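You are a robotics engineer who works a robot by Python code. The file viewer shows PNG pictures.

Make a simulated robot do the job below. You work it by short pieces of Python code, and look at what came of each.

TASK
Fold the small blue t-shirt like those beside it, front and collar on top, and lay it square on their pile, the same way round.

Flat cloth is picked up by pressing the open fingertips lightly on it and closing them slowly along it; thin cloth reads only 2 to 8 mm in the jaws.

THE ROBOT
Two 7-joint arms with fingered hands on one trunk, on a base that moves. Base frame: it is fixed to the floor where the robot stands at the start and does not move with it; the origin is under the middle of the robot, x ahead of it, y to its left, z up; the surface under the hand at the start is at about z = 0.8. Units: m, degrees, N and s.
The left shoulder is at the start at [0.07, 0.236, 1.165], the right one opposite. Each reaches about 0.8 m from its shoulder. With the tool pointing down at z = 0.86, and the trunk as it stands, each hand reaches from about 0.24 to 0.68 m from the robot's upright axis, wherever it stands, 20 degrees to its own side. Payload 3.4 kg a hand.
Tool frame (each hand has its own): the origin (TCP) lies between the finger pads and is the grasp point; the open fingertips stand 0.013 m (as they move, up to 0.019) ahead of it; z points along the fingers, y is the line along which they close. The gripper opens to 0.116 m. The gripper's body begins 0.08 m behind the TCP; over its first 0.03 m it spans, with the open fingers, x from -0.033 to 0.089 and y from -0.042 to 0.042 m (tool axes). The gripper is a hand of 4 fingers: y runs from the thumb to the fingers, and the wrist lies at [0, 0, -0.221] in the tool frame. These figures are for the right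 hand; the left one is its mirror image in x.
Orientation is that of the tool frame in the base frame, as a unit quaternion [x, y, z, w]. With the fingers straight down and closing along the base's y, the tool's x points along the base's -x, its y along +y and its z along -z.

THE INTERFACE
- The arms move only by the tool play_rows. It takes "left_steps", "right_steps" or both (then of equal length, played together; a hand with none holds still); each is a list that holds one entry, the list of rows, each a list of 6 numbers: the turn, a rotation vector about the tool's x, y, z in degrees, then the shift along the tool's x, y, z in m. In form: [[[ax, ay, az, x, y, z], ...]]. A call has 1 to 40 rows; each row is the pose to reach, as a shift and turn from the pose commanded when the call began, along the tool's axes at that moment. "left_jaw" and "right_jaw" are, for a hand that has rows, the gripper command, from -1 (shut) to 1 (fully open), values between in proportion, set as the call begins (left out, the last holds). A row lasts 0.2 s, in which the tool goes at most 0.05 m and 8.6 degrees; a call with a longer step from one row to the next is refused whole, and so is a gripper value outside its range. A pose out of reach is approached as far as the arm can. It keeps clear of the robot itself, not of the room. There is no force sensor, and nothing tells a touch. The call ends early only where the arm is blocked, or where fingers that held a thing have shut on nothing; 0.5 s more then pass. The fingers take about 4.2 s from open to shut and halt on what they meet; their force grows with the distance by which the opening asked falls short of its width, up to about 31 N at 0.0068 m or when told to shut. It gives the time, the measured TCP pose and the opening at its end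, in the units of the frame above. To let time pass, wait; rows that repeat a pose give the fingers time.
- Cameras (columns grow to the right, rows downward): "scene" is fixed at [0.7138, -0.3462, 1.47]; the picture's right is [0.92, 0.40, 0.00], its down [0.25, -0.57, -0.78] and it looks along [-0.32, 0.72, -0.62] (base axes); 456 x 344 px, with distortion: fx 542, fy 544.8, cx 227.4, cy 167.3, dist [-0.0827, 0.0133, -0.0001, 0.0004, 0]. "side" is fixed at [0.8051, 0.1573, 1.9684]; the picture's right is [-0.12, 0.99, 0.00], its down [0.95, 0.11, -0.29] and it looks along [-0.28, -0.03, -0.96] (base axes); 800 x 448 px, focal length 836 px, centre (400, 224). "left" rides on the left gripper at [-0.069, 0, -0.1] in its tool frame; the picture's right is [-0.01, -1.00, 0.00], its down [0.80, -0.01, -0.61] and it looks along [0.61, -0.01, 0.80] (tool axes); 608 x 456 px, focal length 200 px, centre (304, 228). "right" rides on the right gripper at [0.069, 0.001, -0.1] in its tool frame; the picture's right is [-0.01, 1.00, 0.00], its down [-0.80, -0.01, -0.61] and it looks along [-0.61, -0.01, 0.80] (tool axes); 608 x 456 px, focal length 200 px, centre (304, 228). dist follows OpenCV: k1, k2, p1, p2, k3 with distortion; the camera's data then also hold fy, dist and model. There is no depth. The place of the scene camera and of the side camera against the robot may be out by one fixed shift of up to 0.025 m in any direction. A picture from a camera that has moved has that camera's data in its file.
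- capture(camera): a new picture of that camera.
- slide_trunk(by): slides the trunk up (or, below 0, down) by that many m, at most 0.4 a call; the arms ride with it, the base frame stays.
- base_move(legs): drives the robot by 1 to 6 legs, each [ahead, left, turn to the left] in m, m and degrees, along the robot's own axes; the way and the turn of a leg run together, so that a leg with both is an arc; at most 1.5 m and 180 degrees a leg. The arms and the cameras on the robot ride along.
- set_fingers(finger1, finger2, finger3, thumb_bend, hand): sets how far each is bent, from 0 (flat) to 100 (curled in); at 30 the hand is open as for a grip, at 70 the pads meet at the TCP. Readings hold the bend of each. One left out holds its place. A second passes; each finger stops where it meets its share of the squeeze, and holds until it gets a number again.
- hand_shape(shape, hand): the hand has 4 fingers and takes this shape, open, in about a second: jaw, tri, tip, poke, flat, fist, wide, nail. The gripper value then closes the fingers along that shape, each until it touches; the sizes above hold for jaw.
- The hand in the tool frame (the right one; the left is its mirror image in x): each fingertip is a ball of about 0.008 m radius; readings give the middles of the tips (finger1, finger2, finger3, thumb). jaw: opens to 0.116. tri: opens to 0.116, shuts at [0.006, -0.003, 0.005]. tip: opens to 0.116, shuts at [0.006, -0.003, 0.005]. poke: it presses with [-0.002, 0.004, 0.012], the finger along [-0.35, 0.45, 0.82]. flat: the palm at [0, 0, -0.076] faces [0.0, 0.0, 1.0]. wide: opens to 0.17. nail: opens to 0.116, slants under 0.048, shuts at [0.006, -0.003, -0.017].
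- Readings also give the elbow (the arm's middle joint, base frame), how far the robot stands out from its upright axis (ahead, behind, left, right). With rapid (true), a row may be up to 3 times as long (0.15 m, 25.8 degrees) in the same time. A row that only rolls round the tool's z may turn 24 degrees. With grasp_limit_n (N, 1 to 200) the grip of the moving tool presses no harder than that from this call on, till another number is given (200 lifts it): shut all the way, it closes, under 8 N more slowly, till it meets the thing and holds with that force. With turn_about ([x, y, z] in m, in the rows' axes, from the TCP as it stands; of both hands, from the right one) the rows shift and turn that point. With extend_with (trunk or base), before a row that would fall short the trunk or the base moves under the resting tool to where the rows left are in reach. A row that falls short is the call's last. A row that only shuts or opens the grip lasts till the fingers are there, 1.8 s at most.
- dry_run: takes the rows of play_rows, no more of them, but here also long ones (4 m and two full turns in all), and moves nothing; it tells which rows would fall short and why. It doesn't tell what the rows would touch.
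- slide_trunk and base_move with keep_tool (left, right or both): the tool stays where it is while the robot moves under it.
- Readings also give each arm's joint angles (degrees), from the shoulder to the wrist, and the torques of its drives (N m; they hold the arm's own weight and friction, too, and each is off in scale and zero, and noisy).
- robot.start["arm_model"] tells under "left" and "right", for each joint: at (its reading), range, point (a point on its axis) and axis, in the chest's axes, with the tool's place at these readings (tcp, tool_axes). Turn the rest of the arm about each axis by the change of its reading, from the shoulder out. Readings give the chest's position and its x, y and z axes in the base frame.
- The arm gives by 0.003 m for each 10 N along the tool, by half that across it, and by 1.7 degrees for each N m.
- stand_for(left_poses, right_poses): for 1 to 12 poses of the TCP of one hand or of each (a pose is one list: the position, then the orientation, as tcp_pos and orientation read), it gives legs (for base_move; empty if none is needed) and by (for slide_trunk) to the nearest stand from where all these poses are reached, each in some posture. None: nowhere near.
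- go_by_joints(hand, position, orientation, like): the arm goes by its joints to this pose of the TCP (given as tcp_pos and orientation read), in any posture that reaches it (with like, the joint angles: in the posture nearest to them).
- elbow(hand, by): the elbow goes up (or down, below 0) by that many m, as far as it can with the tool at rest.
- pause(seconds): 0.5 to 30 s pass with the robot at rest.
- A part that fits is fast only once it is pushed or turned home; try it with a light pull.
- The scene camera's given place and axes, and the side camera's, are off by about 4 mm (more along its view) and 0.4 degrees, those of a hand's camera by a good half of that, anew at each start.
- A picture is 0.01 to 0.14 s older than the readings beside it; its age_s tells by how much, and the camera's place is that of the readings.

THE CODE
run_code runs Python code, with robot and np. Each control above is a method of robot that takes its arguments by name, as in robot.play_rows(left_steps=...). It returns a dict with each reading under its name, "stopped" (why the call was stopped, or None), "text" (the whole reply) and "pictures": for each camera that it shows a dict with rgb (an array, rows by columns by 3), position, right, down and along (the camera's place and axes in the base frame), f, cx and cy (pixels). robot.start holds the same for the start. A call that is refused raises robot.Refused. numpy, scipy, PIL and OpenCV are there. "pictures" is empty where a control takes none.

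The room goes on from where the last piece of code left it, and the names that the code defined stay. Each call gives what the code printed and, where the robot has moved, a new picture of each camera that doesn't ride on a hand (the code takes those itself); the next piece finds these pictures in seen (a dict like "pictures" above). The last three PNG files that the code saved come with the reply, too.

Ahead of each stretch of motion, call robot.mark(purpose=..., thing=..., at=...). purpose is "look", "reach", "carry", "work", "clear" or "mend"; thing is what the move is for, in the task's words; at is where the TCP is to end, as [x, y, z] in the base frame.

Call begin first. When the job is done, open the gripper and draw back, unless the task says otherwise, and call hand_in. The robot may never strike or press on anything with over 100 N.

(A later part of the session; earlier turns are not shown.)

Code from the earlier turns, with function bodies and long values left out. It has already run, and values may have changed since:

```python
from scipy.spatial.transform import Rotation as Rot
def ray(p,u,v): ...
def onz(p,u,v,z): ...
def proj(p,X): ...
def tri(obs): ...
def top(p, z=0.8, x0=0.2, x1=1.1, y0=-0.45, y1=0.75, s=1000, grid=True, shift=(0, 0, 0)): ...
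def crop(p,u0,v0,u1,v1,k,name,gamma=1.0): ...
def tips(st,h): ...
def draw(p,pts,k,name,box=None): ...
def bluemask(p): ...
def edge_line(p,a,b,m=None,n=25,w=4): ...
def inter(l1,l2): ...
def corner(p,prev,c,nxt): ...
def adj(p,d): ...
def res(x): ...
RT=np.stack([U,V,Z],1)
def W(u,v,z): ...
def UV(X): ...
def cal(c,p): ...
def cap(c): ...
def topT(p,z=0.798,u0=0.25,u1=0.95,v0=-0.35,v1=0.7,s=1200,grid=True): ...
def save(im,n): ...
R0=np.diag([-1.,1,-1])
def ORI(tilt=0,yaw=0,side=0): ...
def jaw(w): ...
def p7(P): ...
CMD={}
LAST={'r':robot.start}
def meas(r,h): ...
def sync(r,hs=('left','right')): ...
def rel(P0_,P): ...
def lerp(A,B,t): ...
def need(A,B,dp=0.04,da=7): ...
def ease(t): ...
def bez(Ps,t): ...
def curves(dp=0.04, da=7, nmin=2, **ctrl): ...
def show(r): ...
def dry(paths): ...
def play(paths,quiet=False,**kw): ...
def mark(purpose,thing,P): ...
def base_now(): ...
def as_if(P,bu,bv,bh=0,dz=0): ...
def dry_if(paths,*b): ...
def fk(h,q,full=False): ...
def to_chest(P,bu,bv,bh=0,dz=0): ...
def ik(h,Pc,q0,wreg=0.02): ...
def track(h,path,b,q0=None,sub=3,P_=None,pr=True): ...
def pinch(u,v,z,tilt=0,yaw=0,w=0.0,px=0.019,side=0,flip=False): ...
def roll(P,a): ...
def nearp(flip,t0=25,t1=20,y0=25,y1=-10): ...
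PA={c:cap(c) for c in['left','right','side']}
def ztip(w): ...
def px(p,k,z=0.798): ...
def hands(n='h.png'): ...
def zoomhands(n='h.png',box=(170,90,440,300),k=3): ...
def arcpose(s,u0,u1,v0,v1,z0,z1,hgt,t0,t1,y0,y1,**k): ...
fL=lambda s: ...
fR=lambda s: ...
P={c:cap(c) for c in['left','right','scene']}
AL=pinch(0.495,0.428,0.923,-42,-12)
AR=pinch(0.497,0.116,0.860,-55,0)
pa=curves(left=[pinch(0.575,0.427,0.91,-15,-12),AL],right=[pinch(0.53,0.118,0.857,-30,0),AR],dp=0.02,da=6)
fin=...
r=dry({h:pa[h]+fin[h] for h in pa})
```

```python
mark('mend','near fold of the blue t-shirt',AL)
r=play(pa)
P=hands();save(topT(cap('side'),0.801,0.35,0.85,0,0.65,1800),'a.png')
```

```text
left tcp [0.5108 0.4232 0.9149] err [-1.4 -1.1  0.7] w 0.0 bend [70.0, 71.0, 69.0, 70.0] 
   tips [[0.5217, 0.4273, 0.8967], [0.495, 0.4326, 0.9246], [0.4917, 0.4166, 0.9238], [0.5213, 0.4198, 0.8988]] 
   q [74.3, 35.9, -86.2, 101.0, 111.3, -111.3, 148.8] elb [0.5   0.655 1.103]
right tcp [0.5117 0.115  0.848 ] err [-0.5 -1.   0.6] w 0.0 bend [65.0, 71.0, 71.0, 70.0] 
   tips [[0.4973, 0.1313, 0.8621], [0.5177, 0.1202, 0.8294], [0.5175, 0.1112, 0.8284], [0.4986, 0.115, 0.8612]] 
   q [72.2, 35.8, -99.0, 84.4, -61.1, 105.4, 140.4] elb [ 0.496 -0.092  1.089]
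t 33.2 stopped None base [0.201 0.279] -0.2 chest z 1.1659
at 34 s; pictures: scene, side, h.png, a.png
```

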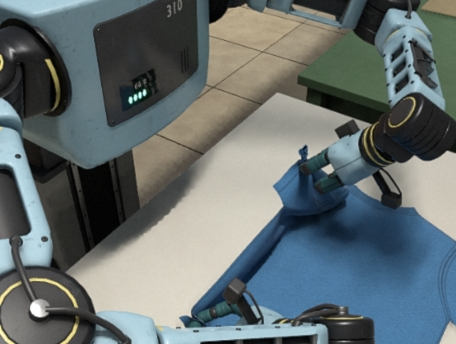

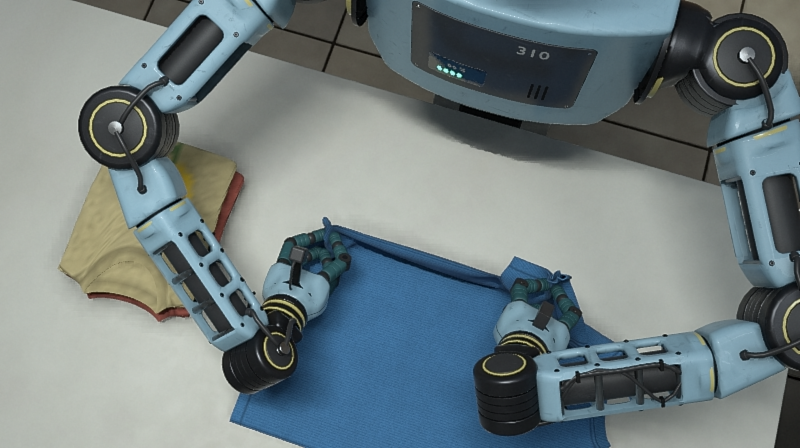

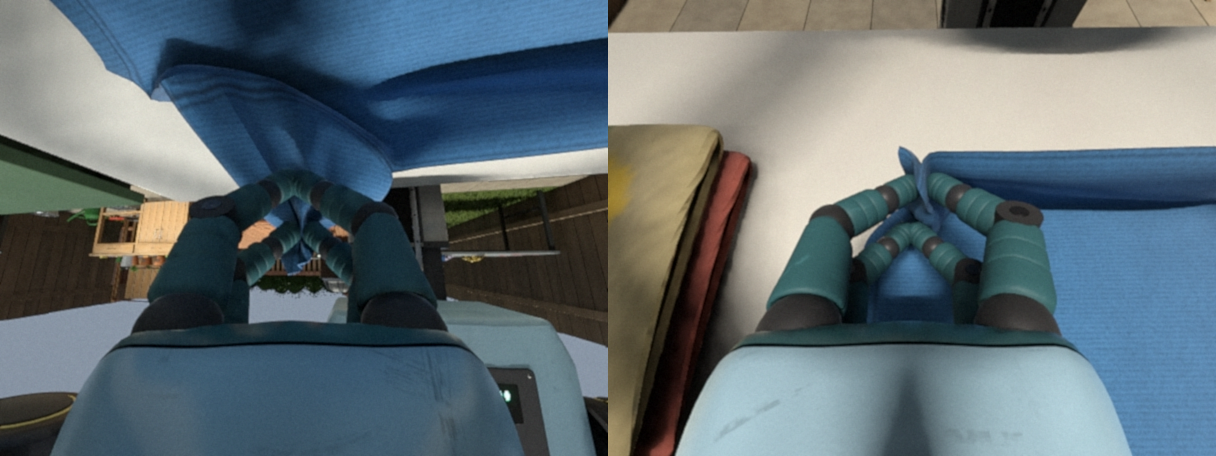

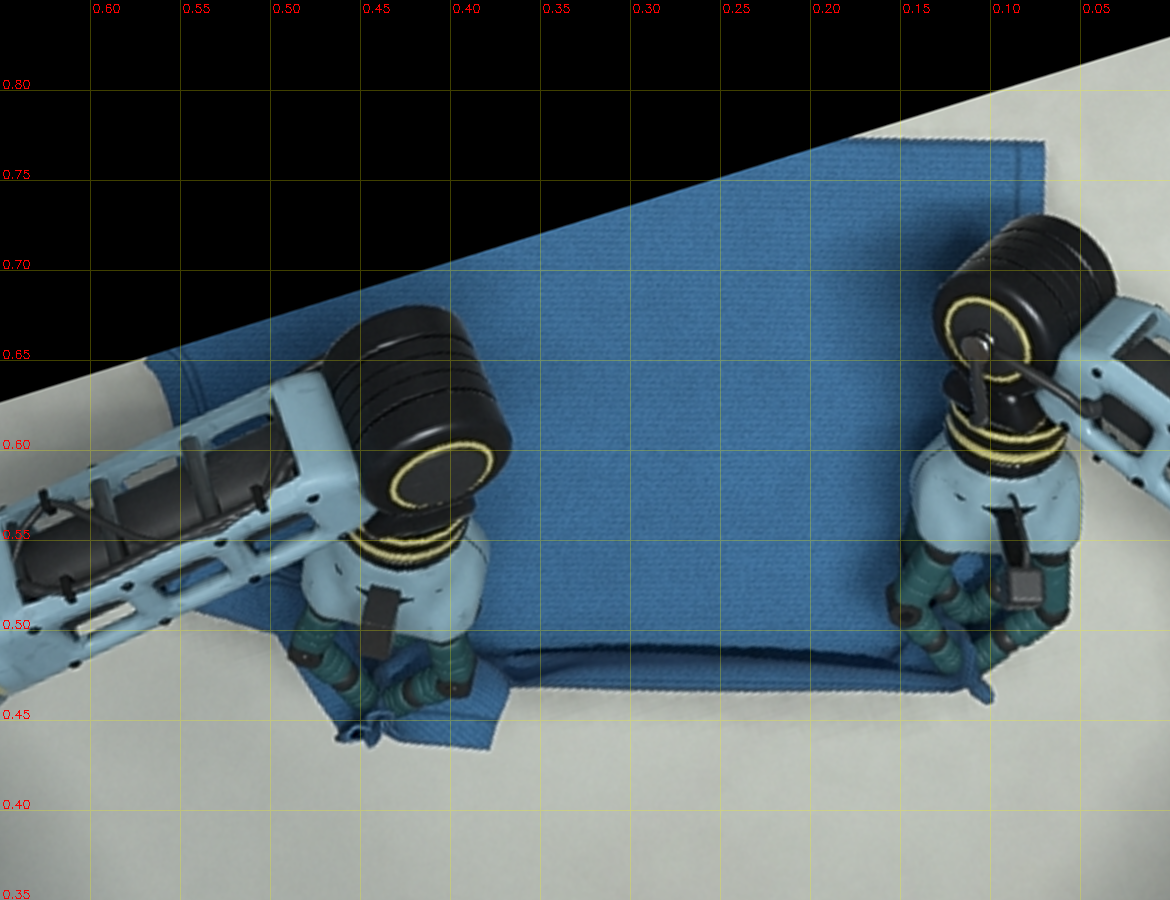

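```python
P={c:cap(c) for c in['left','right','scene']}
crop(P['right'],200,110,480,330,4,'a.png',0.7);crop(P['left'],40,0,608,290,2,'b.png',0.6);crop(P['scene'],170,120,430,344,4,'c.png',0.8)
for uv in[(150,95),(165,68),(200,65),(260,78),(370,100),(450,65),(600,40)]: print(uv,UV(onz(P['left'],*uv,0.804)).round(3))
for uv in[(390,208),(480,209),(600,202),(265,320)]: print(uv,UV(onz(P['right'],*uv,0.804)).round(3))
```

```text
(150, 95) [0.514 0.553 0.804]
(165, 68) [0.53  0.521 0.804]
(200, 65) [0.527 0.495 0.804]
(260, 78) [0.51  0.458 0.804]
(370, 100) [0.472 0.375 0.804]
(450, 65) [0.493 0.324 0.804]
(600, 40) [0.492 0.241 0.804]
(390, 208) [0.486 0.189 0.804]
(480, 209) [0.488 0.265 0.804]
(600, 202) [0.483 0.368 0.804]
(265, 320) [0.573 0.086 0.804]
at 36 s; pictures: a.png, b.png, c.png
```

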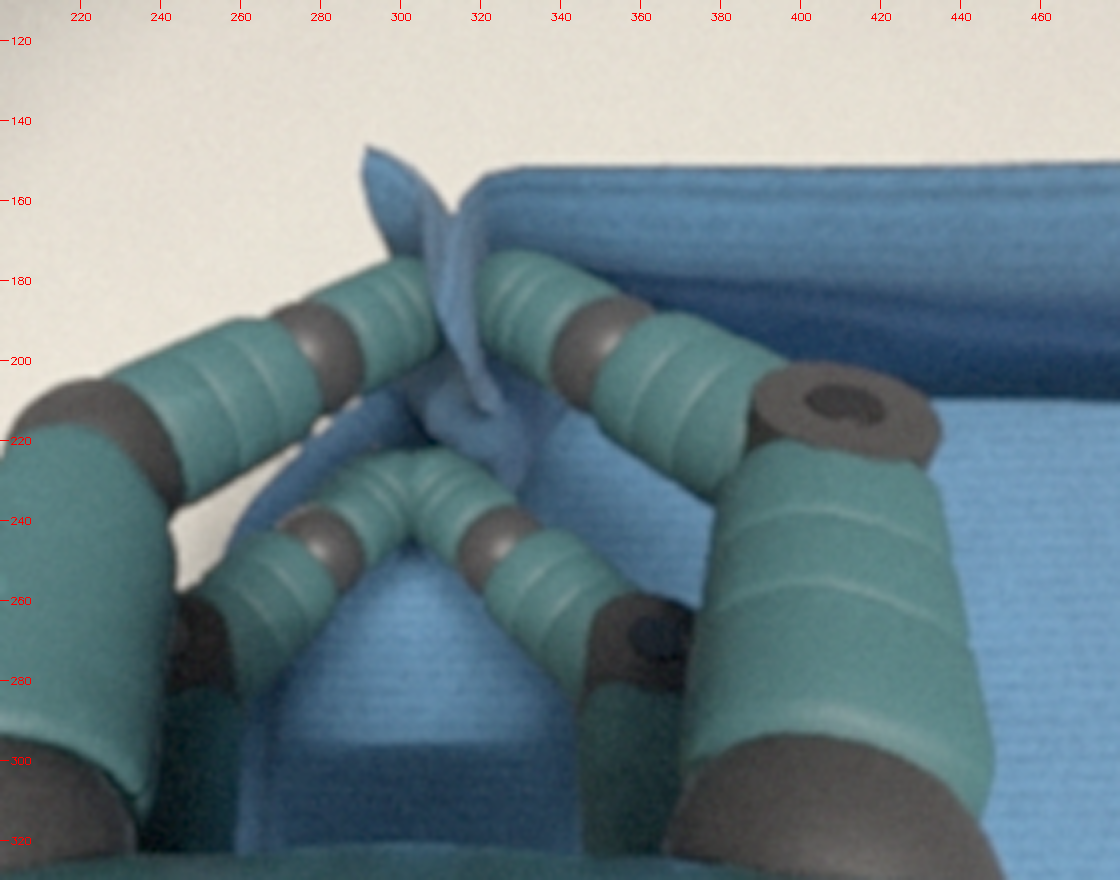

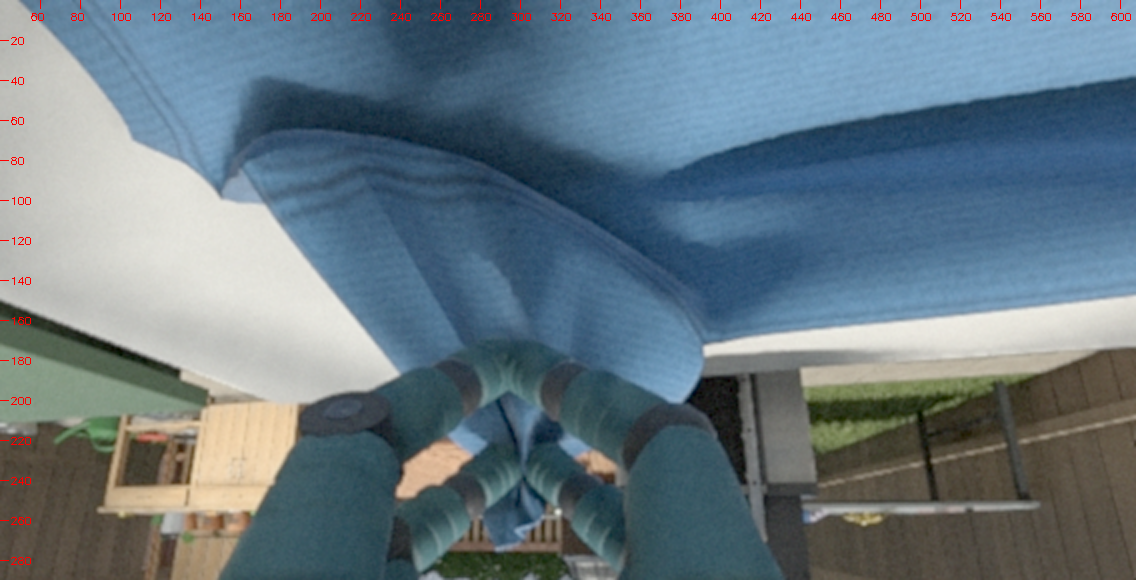

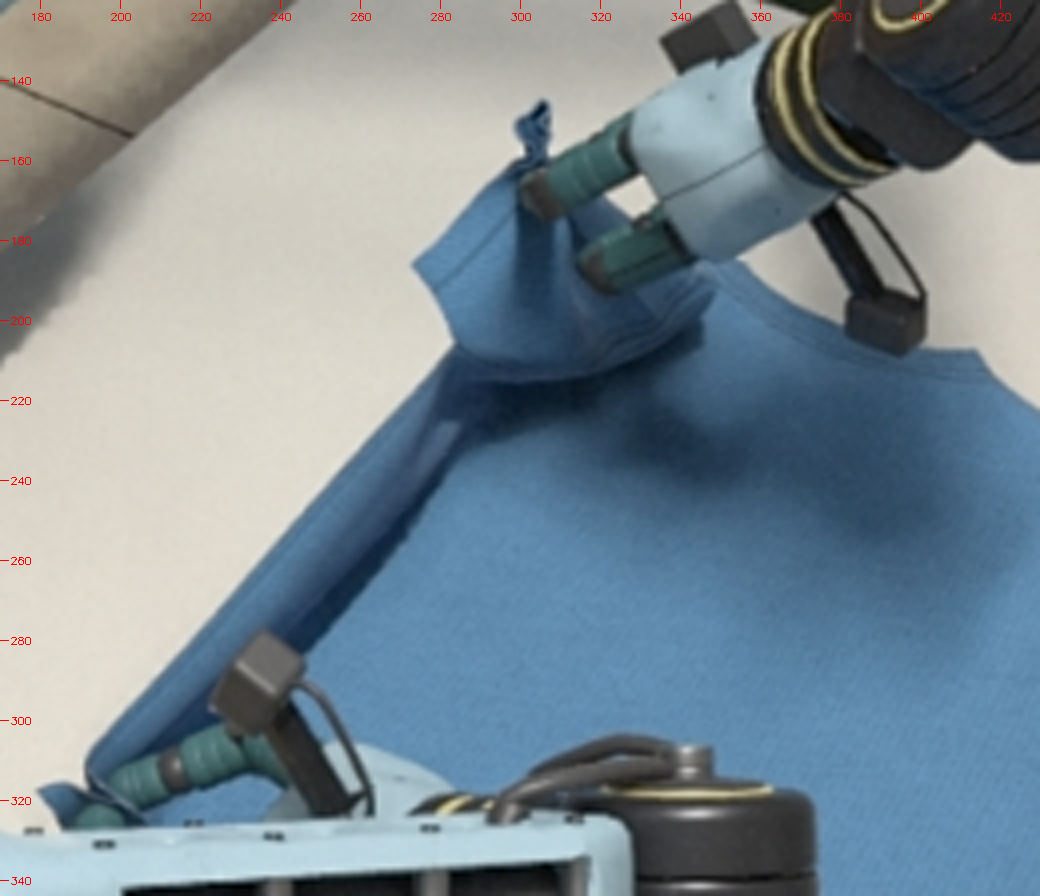

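```python
BL=pinch(0.437,0.428,0.905,-30,-5);BR=pinch(0.476,0.116,0.855,-50,0)
pa=curves(left=[pinch(0.465,0.428,0.922,-36,-9),BL],right=[BR],dp=0.016,da=6)
r=dry(pa)
if 'every row' in r['text']:
    mark('mend','near fold of the blue t-shirt',BL)
    r=play(pa)
    P=hands();save(topT(cap('side'),0.801,0.35,0.85,0,0.65,1800),'a.png');crop(cap('scene'),170,120,430,344,4,'c.png',0.8)
```

```text
every row is in reach
left fingertips at the last pose, as now bent (base frame): [[0.54, 0.336, 0.885], [0.509, 0.345, 0.906], [0.505, 0.329, 0.906], [0.538, 0.328, 0.887]]
right fingertips at the last pose, as now bent (base frame): [[0.492, 0.041, 0.856], [0.513, 0.026, 0.826], [0.511, 0.017, 0.826], [0.49, 0.024, 0.856]]
left tcp [0.4542 0.4245 0.9011] err [-1.8 -1.8  1.1] w 0.0 bend [70.0, 71.0, 69.0, 70.0] 
   tips [[0.468, 0.4297, 0.8853], [0.4357, 0.4321, 0.907], [0.4346, 0.4158, 0.9062], [0.4681, 0.4222, 0.8876]] 
   q [80.3, 48.3, -94.0, 125.0, 106.7, -94.0, 162.0] elb [0.469 0.703 1.128]
right tcp [0.4913 0.1157 0.8446] err [-0.9 -0.3  0.8] w 0.0 bend [65.0, 71.0, 71.0, 70.0] 
   tips [[0.4758, 0.1319, 0.8574], [0.4989, 0.1209, 0.8265], [0.4987, 0.1119, 0.8255], [0.4772, 0.1156, 0.8566]] 
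   q [72.8, 40.8, -99.2, 95.0, -64.2, 100.0, 144.6] elb [ 0.483 -0.112  1.093]
t 40.1 stopped None base [0.201 0.279] -0.2 chest z 1.1646
at 42 s; pictures: scene, side, h.png, a.png, c.png
```

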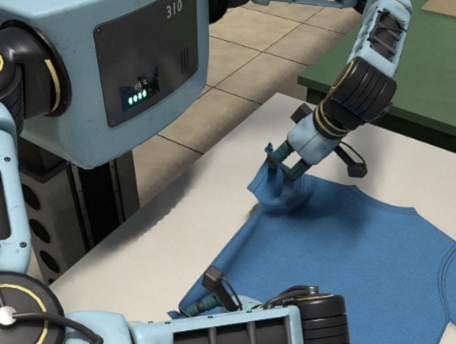

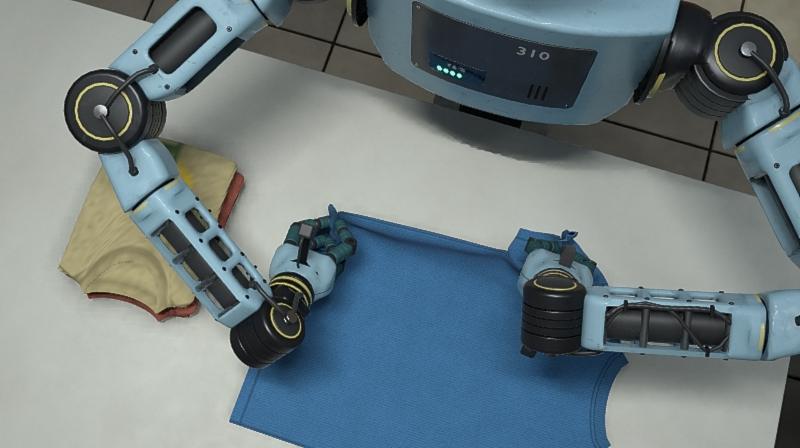

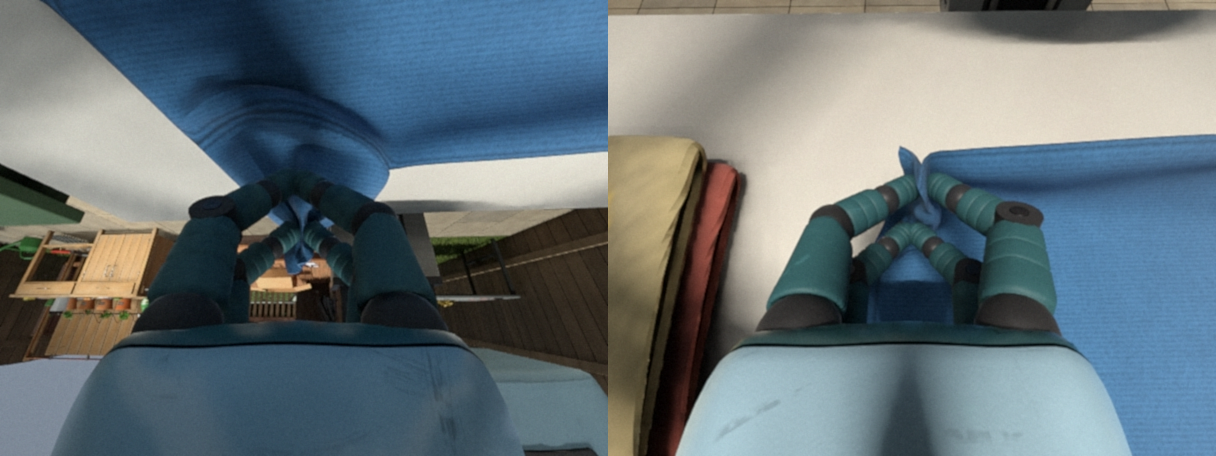

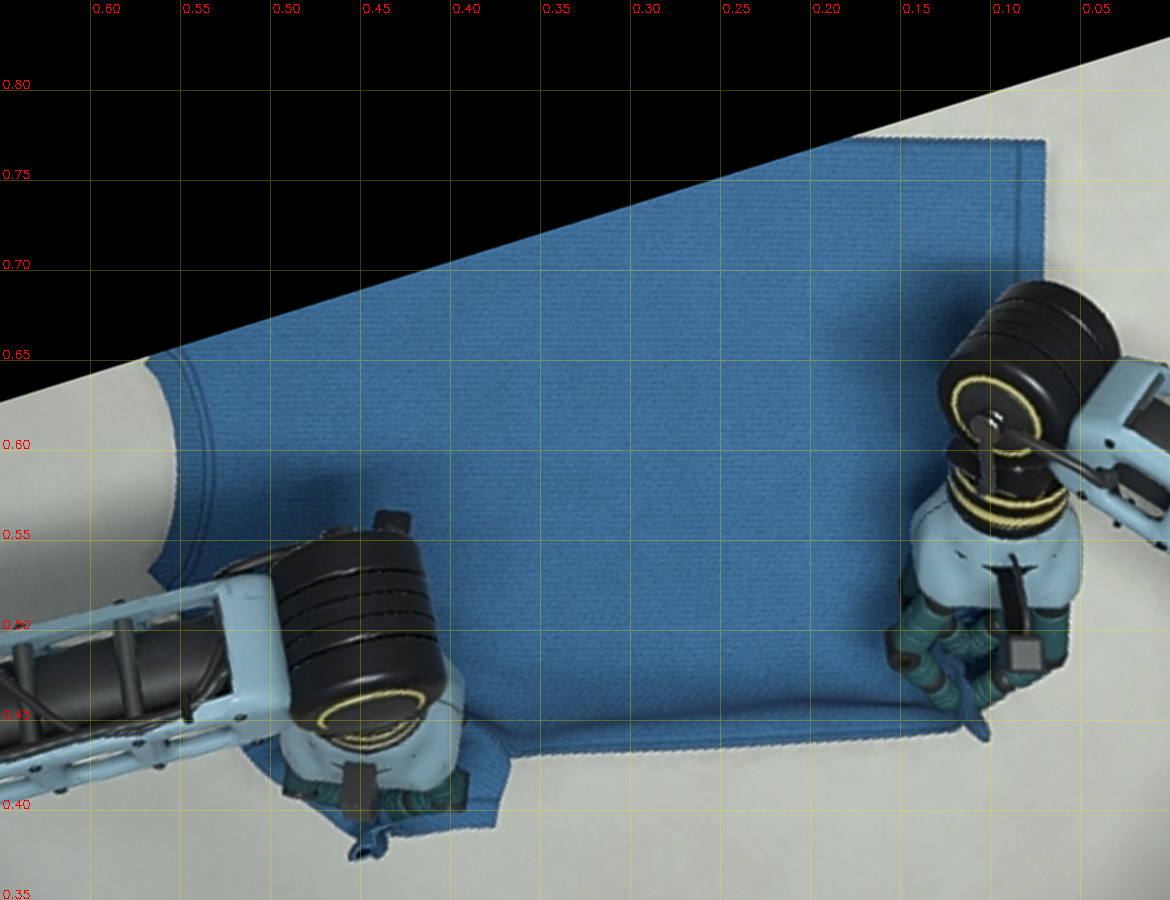

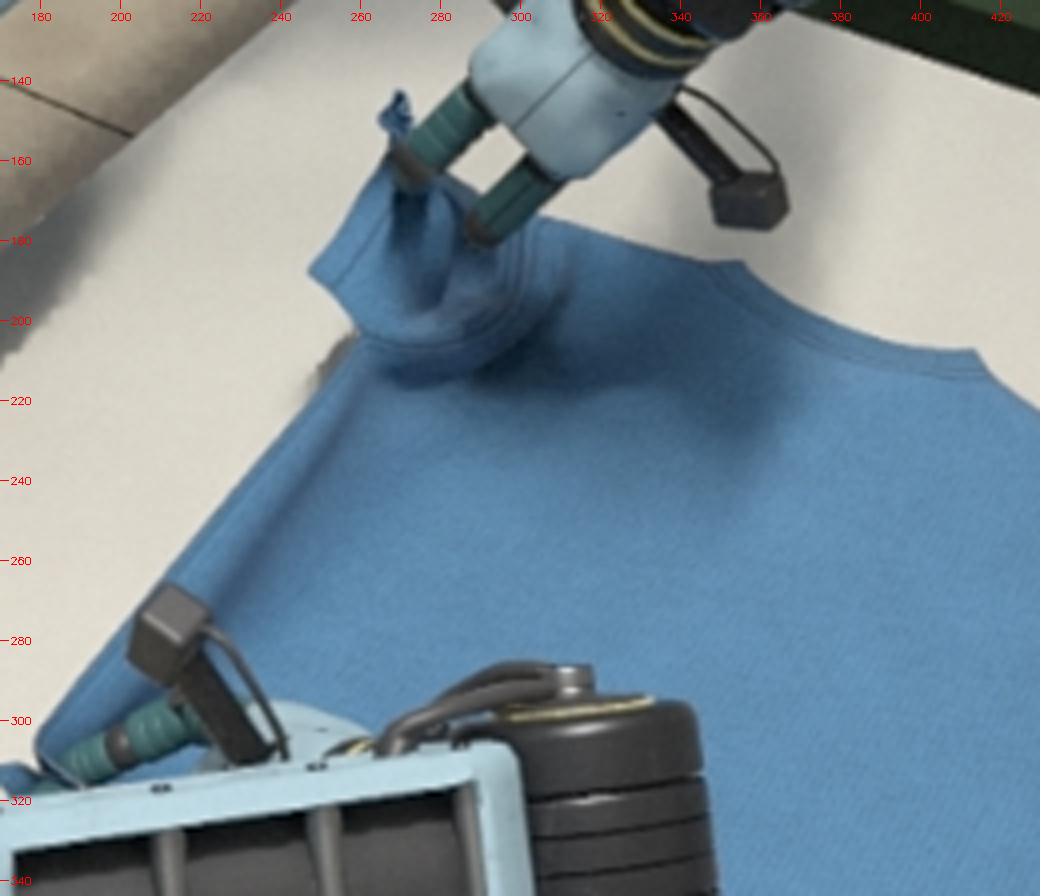

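```python
BL=pinch(0.585,0.434,0.850,-44,-15);BR=pinch(0.535,0.119,0.848,-58,0)
pa=curves(left=[pinch(0.48,0.432,0.922,-36,-8),pinch(0.555,0.434,0.905,-42,-12),BL],right=[pinch(0.495,0.118,0.862,-54,0),pinch(0.52,0.119,0.86,-57,0),BR],dp=0.016,da=6)
r=dry(pa)
if 'every row' in r['text']:
    mark('work','fold near side of the blue t-shirt',BL)
    r=play(pa)
    P=hands();save(topT(cap('side'),0.801,0.35,0.85,0,0.65,1800),'a.png');crop(cap('scene'),170,120,430,344,4,'c.png',0.8)
```

```text
every row is in reach
left fingertips at the last pose, as now bent (base frame): [[0.68, 0.311, 0.823], [0.656, 0.323, 0.851], [0.649, 0.308, 0.851], [0.678, 0.304, 0.824]]
right fingertips at the last pose, as now bent (base frame): [[0.551, 0.033, 0.849], [0.567, 0.019, 0.816], [0.565, 0.01, 0.816], [0.549, 0.016, 0.849]]
left tcp [0.6004 0.428  0.8409] err [-1.3 -1.5  0.4] w 0.0 bend [70.0, 71.0, 69.0, 70.0] 
   tips [[0.6108, 0.4318, 0.8224], [0.5853, 0.4381, 0.8513], [0.5813, 0.4223, 0.8504], [0.6101, 0.4243, 0.8244]] 
   q [79.7, 18.3, -105.2, 64.0, 111.7, -107.1, 121.6] elb [0.533 0.576 1.11 ]
right tcp [0.5487 0.1182 0.8352] err [-0.8 -0.8  0.6] w 0.0 bend [65.0, 71.0, 71.0, 70.0] 
   tips [[0.5351, 0.1345, 0.8499], [0.5538, 0.1234, 0.8163], [0.5536, 0.1144, 0.8153], [0.5363, 0.1182, 0.849]] 
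   q [73.4, 26.3, -103.4, 66.7, -58.1, 109.2, 131.9] elb [ 0.514 -0.051  1.085]
t 47.2 stopped None base [0.201 0.279] -0.2 chest z 1.1648
at 49 s; pictures: scene, side, h.png, a.png, c.png
```

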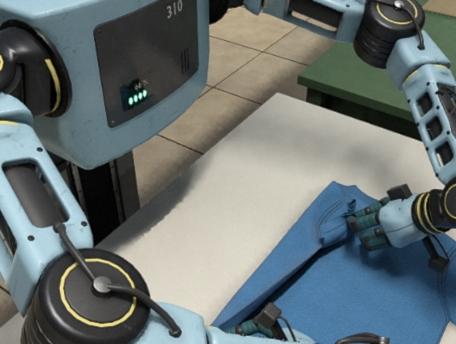

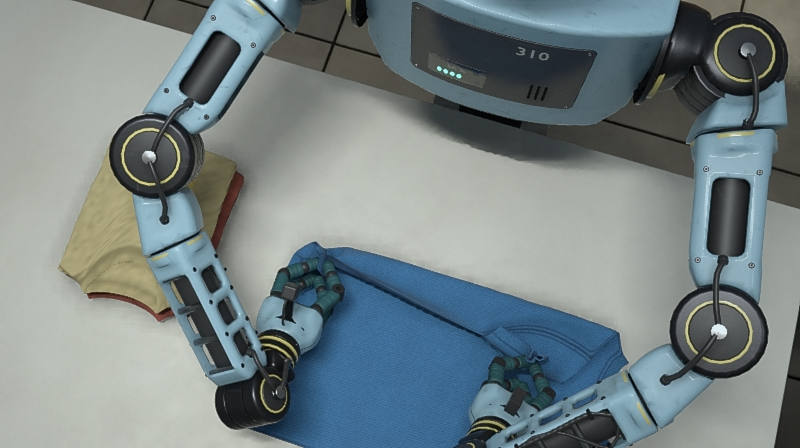

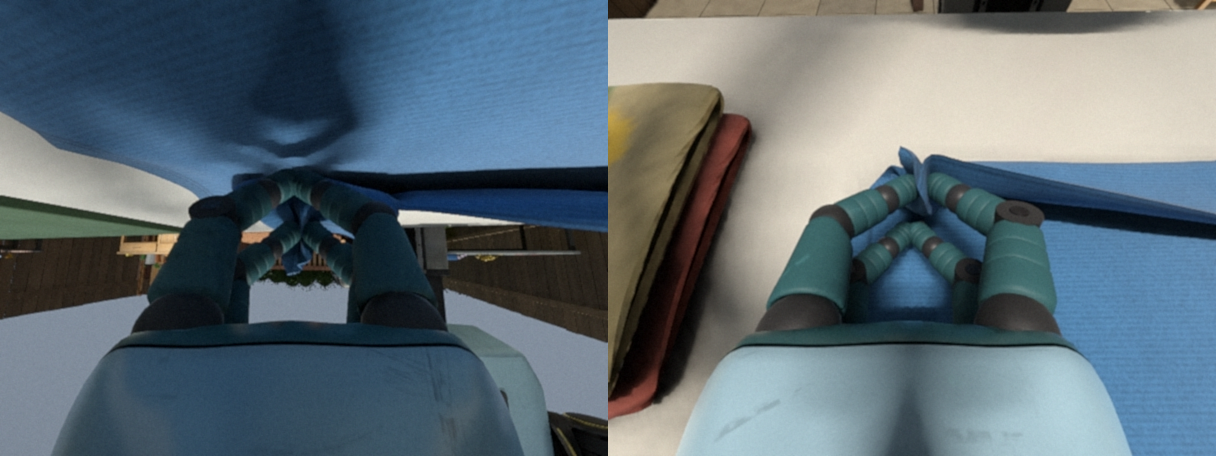

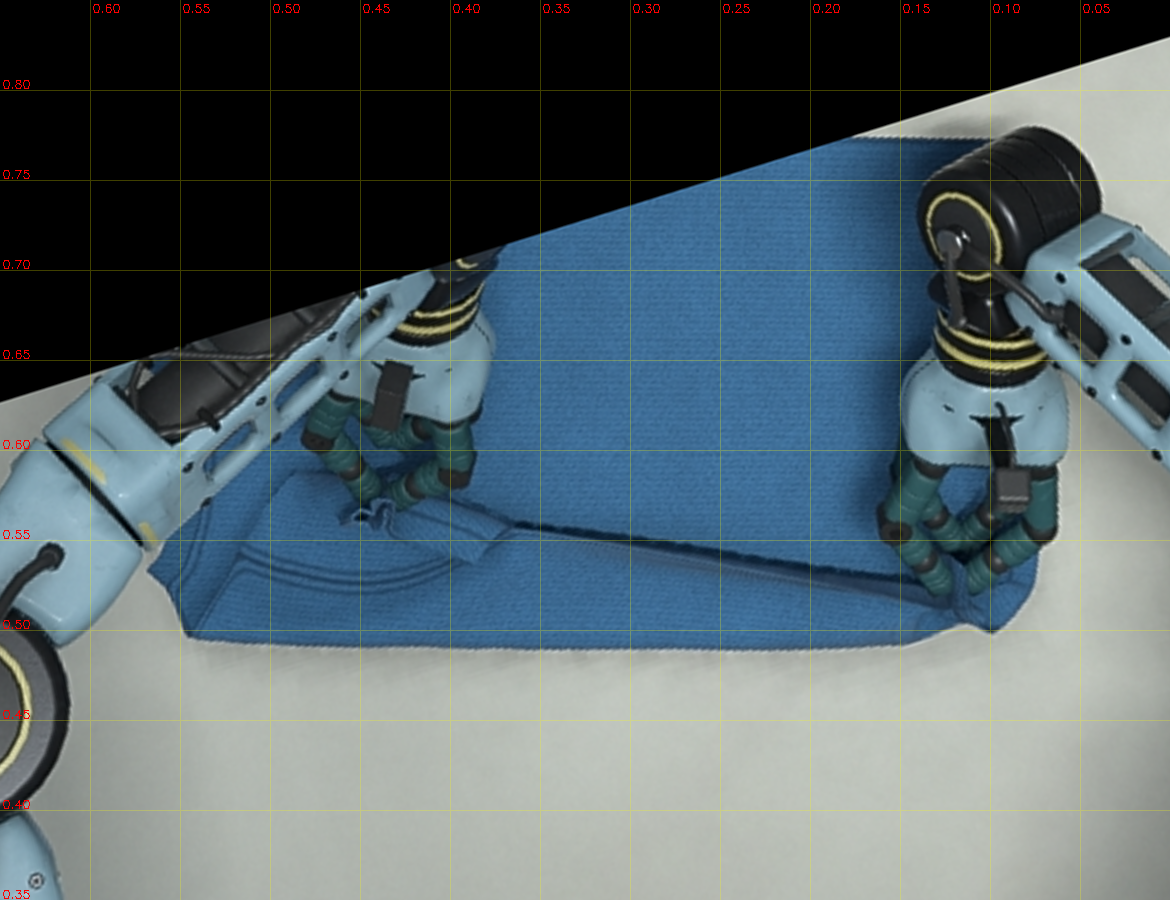

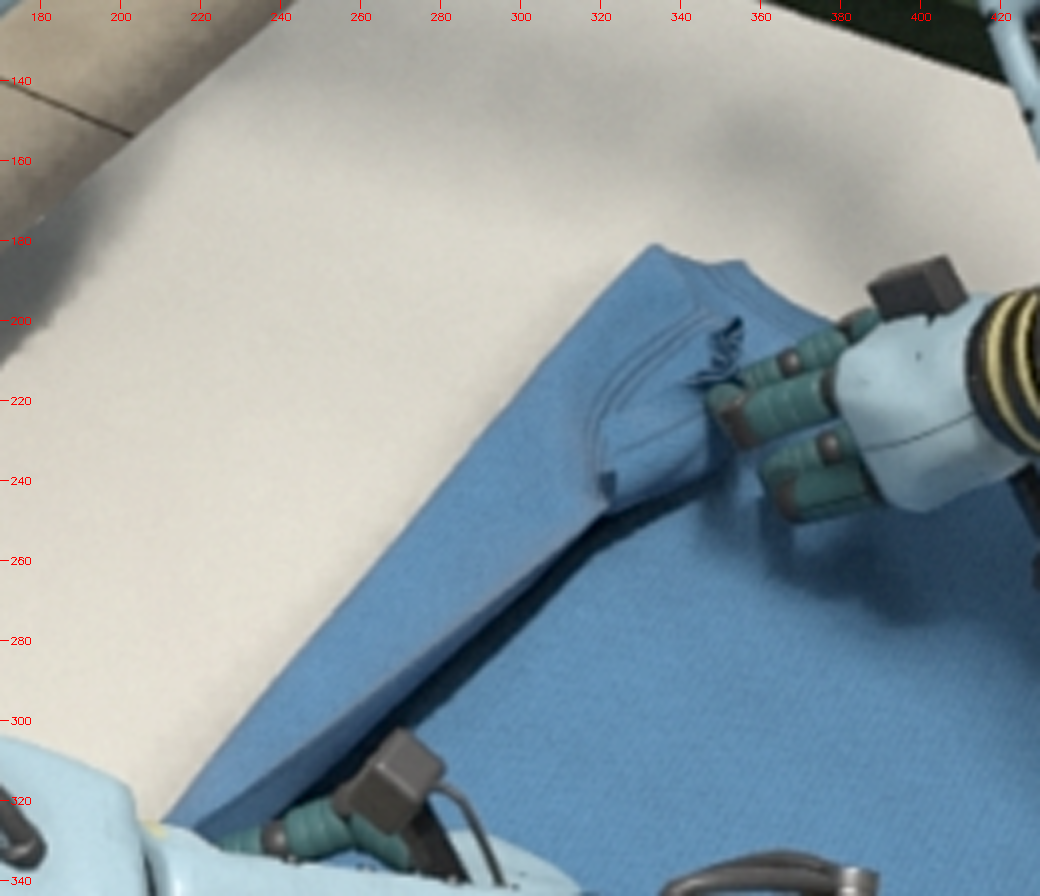

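```python
BL=pinch(0.603,0.434,0.840,-45,-15);BR=pinch(0.546,0.118,0.847,-59,0)
pa=curves(left=[BL],right=[BR],dp=0.008)
mark('work','fold near side of the blue t-shirt',BL)
r=play(pa,quiet=True)
w1=0.036
n=7
pa=dict(left=[pinch(0.603+0.02*(i+1)/n,0.434,0.840,-45+3*(i+1)/n,-15) for i in range(n)],right=[pinch(0.546+0.026*(i+1)/n,0.118-0.004*(i+1)/n,0.847,-59+4*(i+1)/n,0) for i in range(n)])
mark('clear','near side of the blue t-shirt',pa['left'][-1])
r=play(pa,left_jaw=jaw(w1),right_jaw=jaw(w1))
P=hands();save(topT(cap('side'),0.801,0.35,0.85,0,0.65,1800),'a.png');crop(cap('scene'),170,120,430,344,4,'c.png',0.8)
```

```text
left tcp [0.6388 0.4278 0.8318] err [-1.2 -1.6  0.6] w 0.0362 bend [58.0, 57.0, 57.0, 58.0] 
   tips [[0.6569, 0.4497, 0.8168], [0.6293, 0.4571, 0.8418], [0.6147, 0.4059, 0.8409], [0.6423, 0.3999, 0.8148]] 
   q [78.3, 10.7, -105.2, 47.4, 108.8, -108.6, 112.6] elb [0.536 0.541 1.103]
right tcp [0.587  0.1132 0.835 ] err [-0.2 -0.8  0.6] w 0.0362 bend [58.0, 58.0, 58.0, 57.0] 
   tips [[0.5721, 0.1396, 0.8469], [0.5944, 0.1392, 0.816], [0.5944, 0.0876, 0.8174], [0.5724, 0.0873, 0.8465]] 
   q [76.0, 20.1, -107.2, 54.3, -57.5, 110.7, 124.4] elb [ 0.525 -0.023  1.093]
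t 52.1 stopped None base [0.201 0.279] -0.2 chest z 1.1658
at 52 s; pictures: scene, side, h.png, a.png, c.png
```

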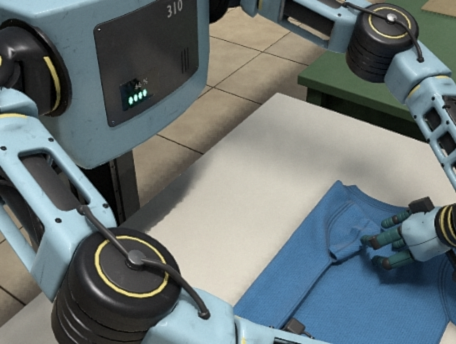

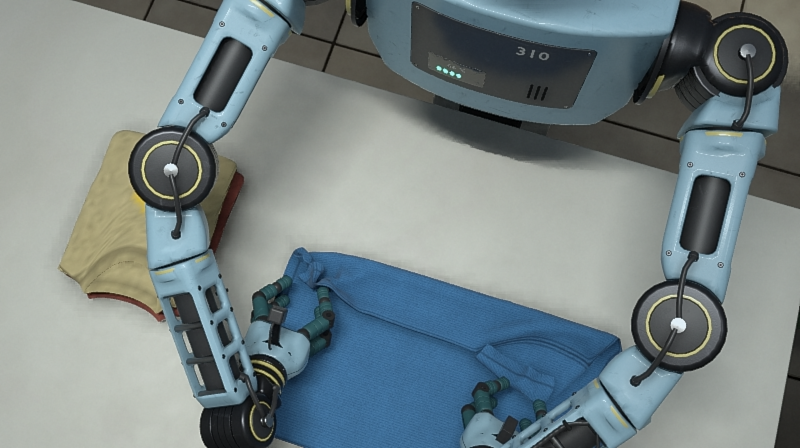

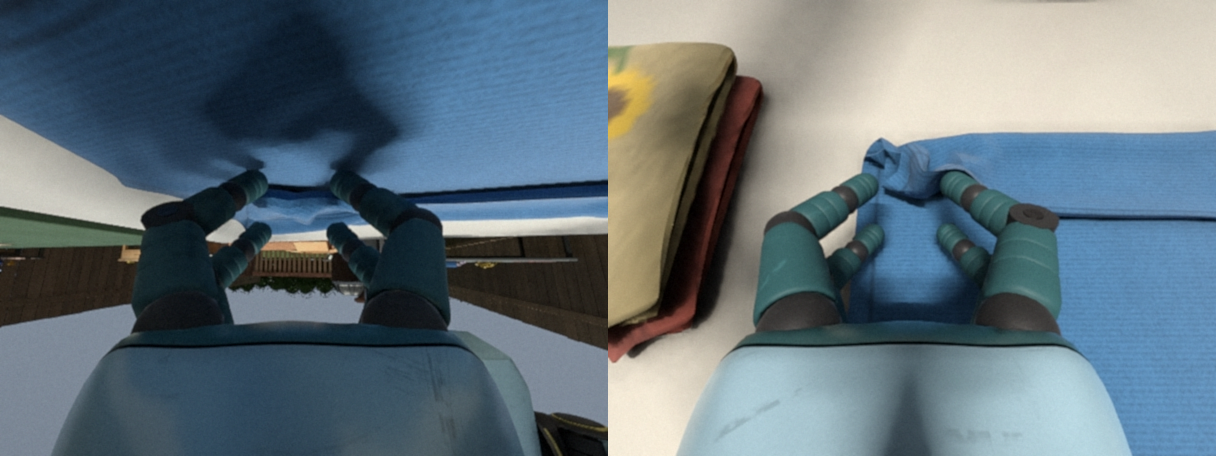

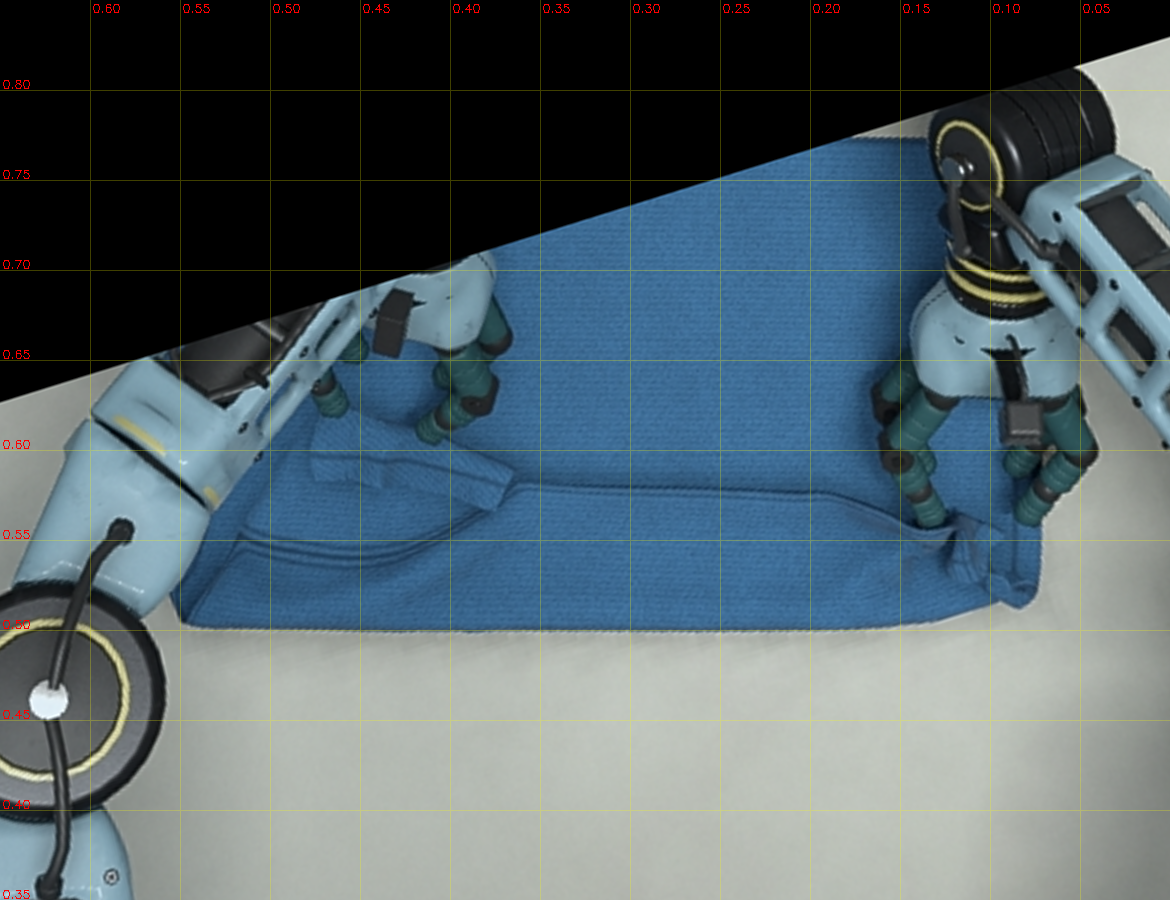

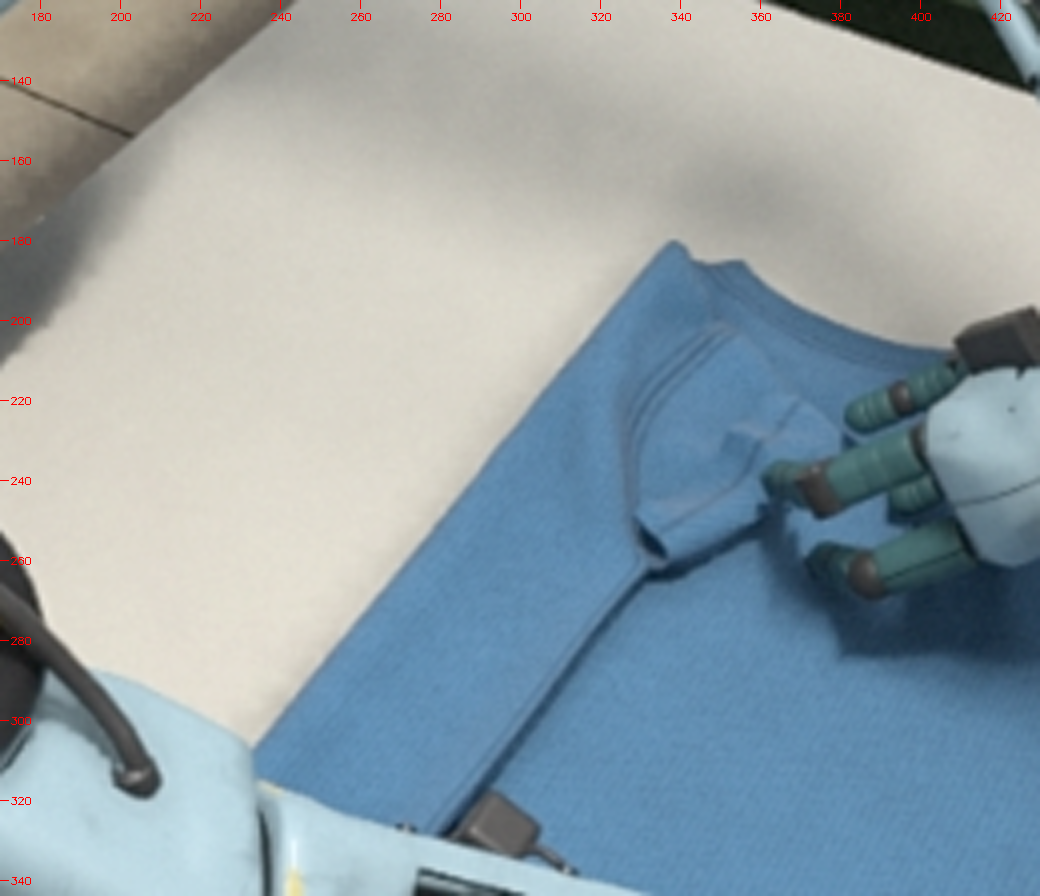

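```python
P={c:cap(c) for c in['right','side']}
crop(P['right'],220,110,420,260,6,'a.png',0.8);crop(P['side'],260,230,380,330,9,'b.png',0.8)
```

```text
at 52 s; pictures: a.png, b.png
```

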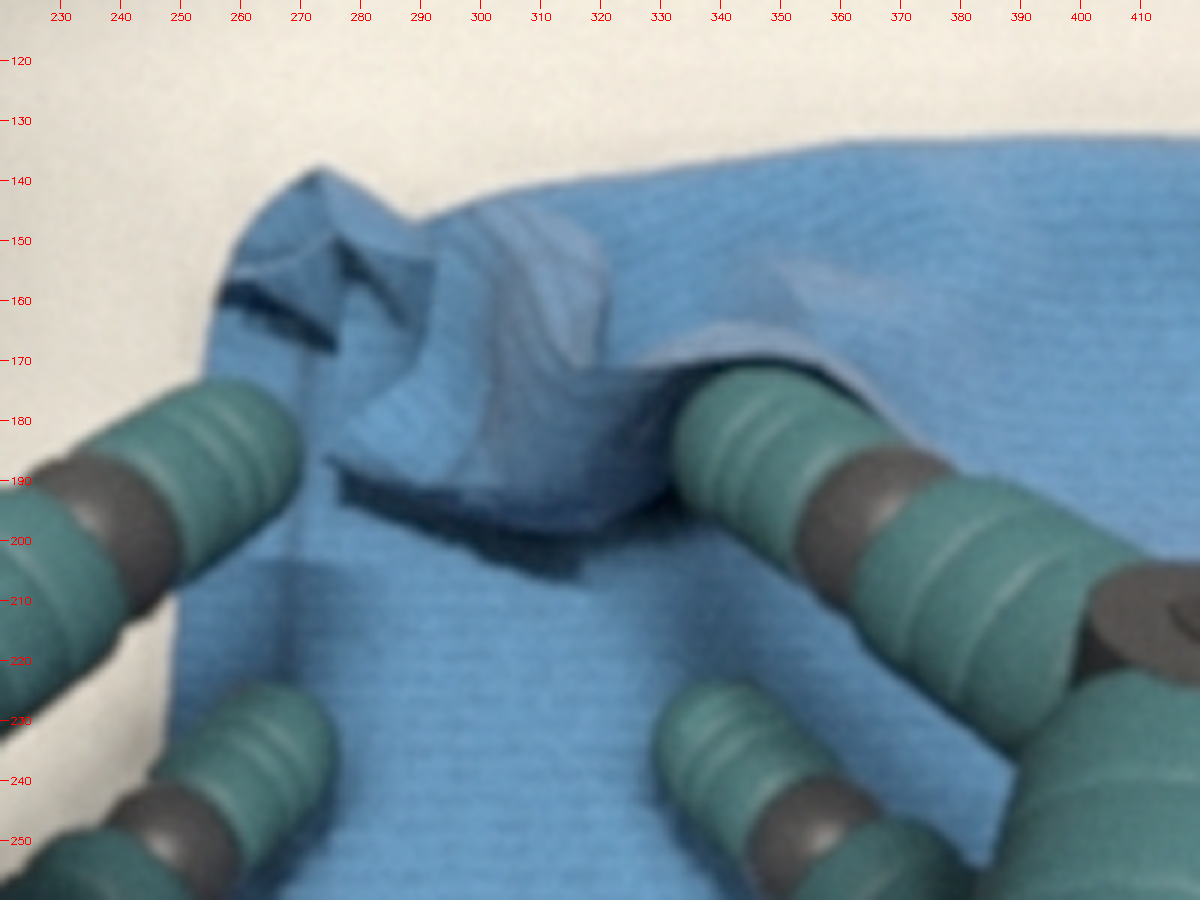

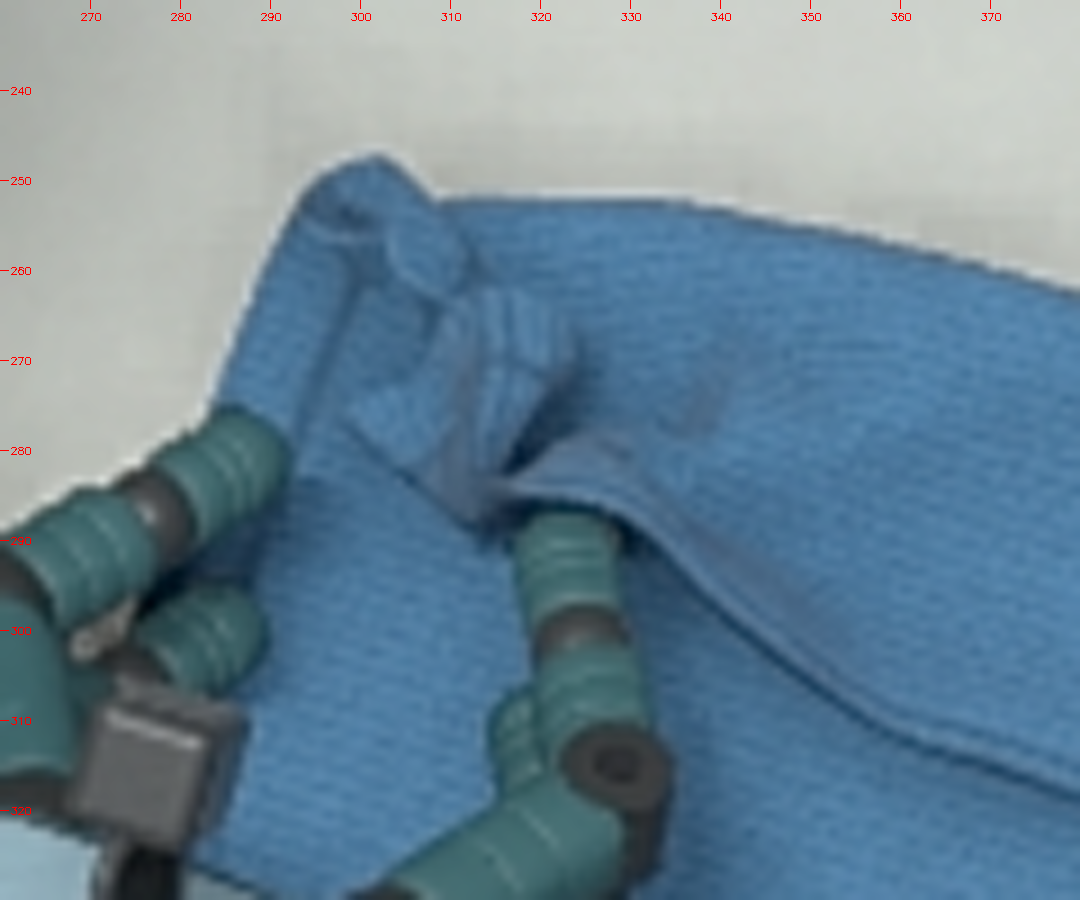

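```python
Pr=PA['right']
for n_,uv in dict(a=(0,0)).items(): pass
# far cuff by symmetry about the present middle line
uc=0.591
lo=np.array([uc+(0.598-0.3781),0.3481]);hi=np.array([uc+(0.598-0.3135),0.4524]);print(lo,hi)
tt=(hi-lo)/np.linalg.norm(hi-lo);nn=np.array([tt[1],-tt[0]]);print(tt,nn)
def grip(u,v,z,yaw=0,tilt=0,lean=0,px=0.0):
    # yaw first, then the fingers tipped toward +u (tilt) and toward +v (lean)
    Rm=RT@Rot.from_euler('x',lean,degrees=True).as_matrix()@Rot.from_euler('y',-tilt,degrees=True).as_matrix()@Rot.from_euler('z',yaw,degrees=True).as_matrix()@R0
    return (W(u,v,z)-Rm@np.array([px,0,0.0052]),Rm)
w2=0.032
gl=(lo+hi)/2+0.015*tt-(0.009+0.024)*nn;print(gl)
far=dict(left=[grip(0.72,0.43,0.87,-70,-10),grip(*gl,0.83,-122),grip(*gl,0.808,-122),grip(0.69,0.43,0.91,-90,20),grip(0.58,0.43,0.83,-58,35)],
         right=[grip(0.68,0.11,0.86,0,-35,0,-0.019),grip(0.7585,0.104,0.83,0,-24,0,-0.019),grip(0.7585,0.104,0.808,0,-24,0,-0.019),grip(0.69,0.116,0.86,0,30,0,-0.019),grip(0.645,0.116,0.845,0,45,0,-0.019)])
def dry_if2(paths,du=0,dv=0):
    # as if the base (with the hands riding along) had been moved by du,dv
    d=W(du,dv,0)
    r=robot.dry_run(**{h+'_steps':[[rel(CMD[h],(P[0]-d,P[1])) for P in p]] for h,p in paths.items()}); print(du,dv,r['text'].split('left fingertips')[0][:900]); return r
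for du in (0,0.02,0.035): dry_if2(far,du)
for h in far: track(h,far[h],(0.23,0.28))
```

```text
[0.8109 0.3481] [0.8755 0.4524]
[0.52655102 0.85014353] [ 0.85014353 -0.52655102]
[0.82304353 0.43037834]
0 0 right hand would fall short: row 5 (row 5: joint 5, 7 at its end (1 is at the shoulder); short by 0.016 m and 5.0 degrees; another posture of the arm reaches the last pose; with extend_with the robot looks for a place from which the rows are in reach)

0.02 0 right hand would fall short: row 5 (row 5: joint 5, 7 at its end (1 is at the shoulder); short by 0.02 m and 6.0 degrees; another posture of the arm reaches the last pose; with extend_with the robot looks for a place from which the rows are in reach)

0.035 0 left hand would fall short: row 5 (row 5: joint 4 at its end (1 is at the shoulder); short by 0.028 m and 7.0 degrees; the last pose is in reach with the trunk moved by 0.05 m; with extend_with the robot looks for a place from which the rows are in reach)
right hand would fall short: row 5 (row 5: joint 5, 7 at its end (1 is at the shoulder); short by 0.023 m and 7.0 degrees; another posture of the arm reaches the last pose; with extend_with the robot looks for a place from which the rows are in reach)

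   left [  89.   32. -102.   82.   99.  -84.   69.] err 0.0 margin 31 elbow [ 0.31  0.36 -0.01]
   left [ 81.  19. -95.  54.  88. -78.   3.] err 0.0 margin 37 elbow [ 0.33  0.3  -0.05]
   left [ 76.  18. -91.  51.  83. -78.   2.] err 0.0 margin 37 elbow [ 0.33  0.29 -0.06]
   left [ 83.  51. -91. 123.  64. -81.  74.] err 0.0 margin 21 elbow [ 0.26  0.43 -0.02]
   left [ 45.  56. -90. 144.  11. -89. 122.] err 5.3 margin 0 elbow [ 0.19  0.45 -0.12]
   right [  92.   26. -115.   68.  -57.   96.  127.] err 0.0 margin 19 elbow [ 0.33 -0.33 -0.  ]
   right [  86.   18. -110.   49.  -67.   93.  118.] err 0.0 margin 22 elbow [ 0.33 -0.3  -0.03]
   right [  82.   17. -107.   45.  -71.   92.  117.] err 0.0 margin 23 elbow [ 0.33 -0.29 -0.05]
   right [  52.   56.  -76.  131. -146.   81.  165.] err 0.1 margin 7 elbow [ 0.21 -0.45 -0.1 ]
   right [  46.   61.  -83.  139. -164.   78.  172.] err 25.7 margin 0 elbow [ 0.18 -0.46 -0.11]
at 52 s; pictures: scene, side
```

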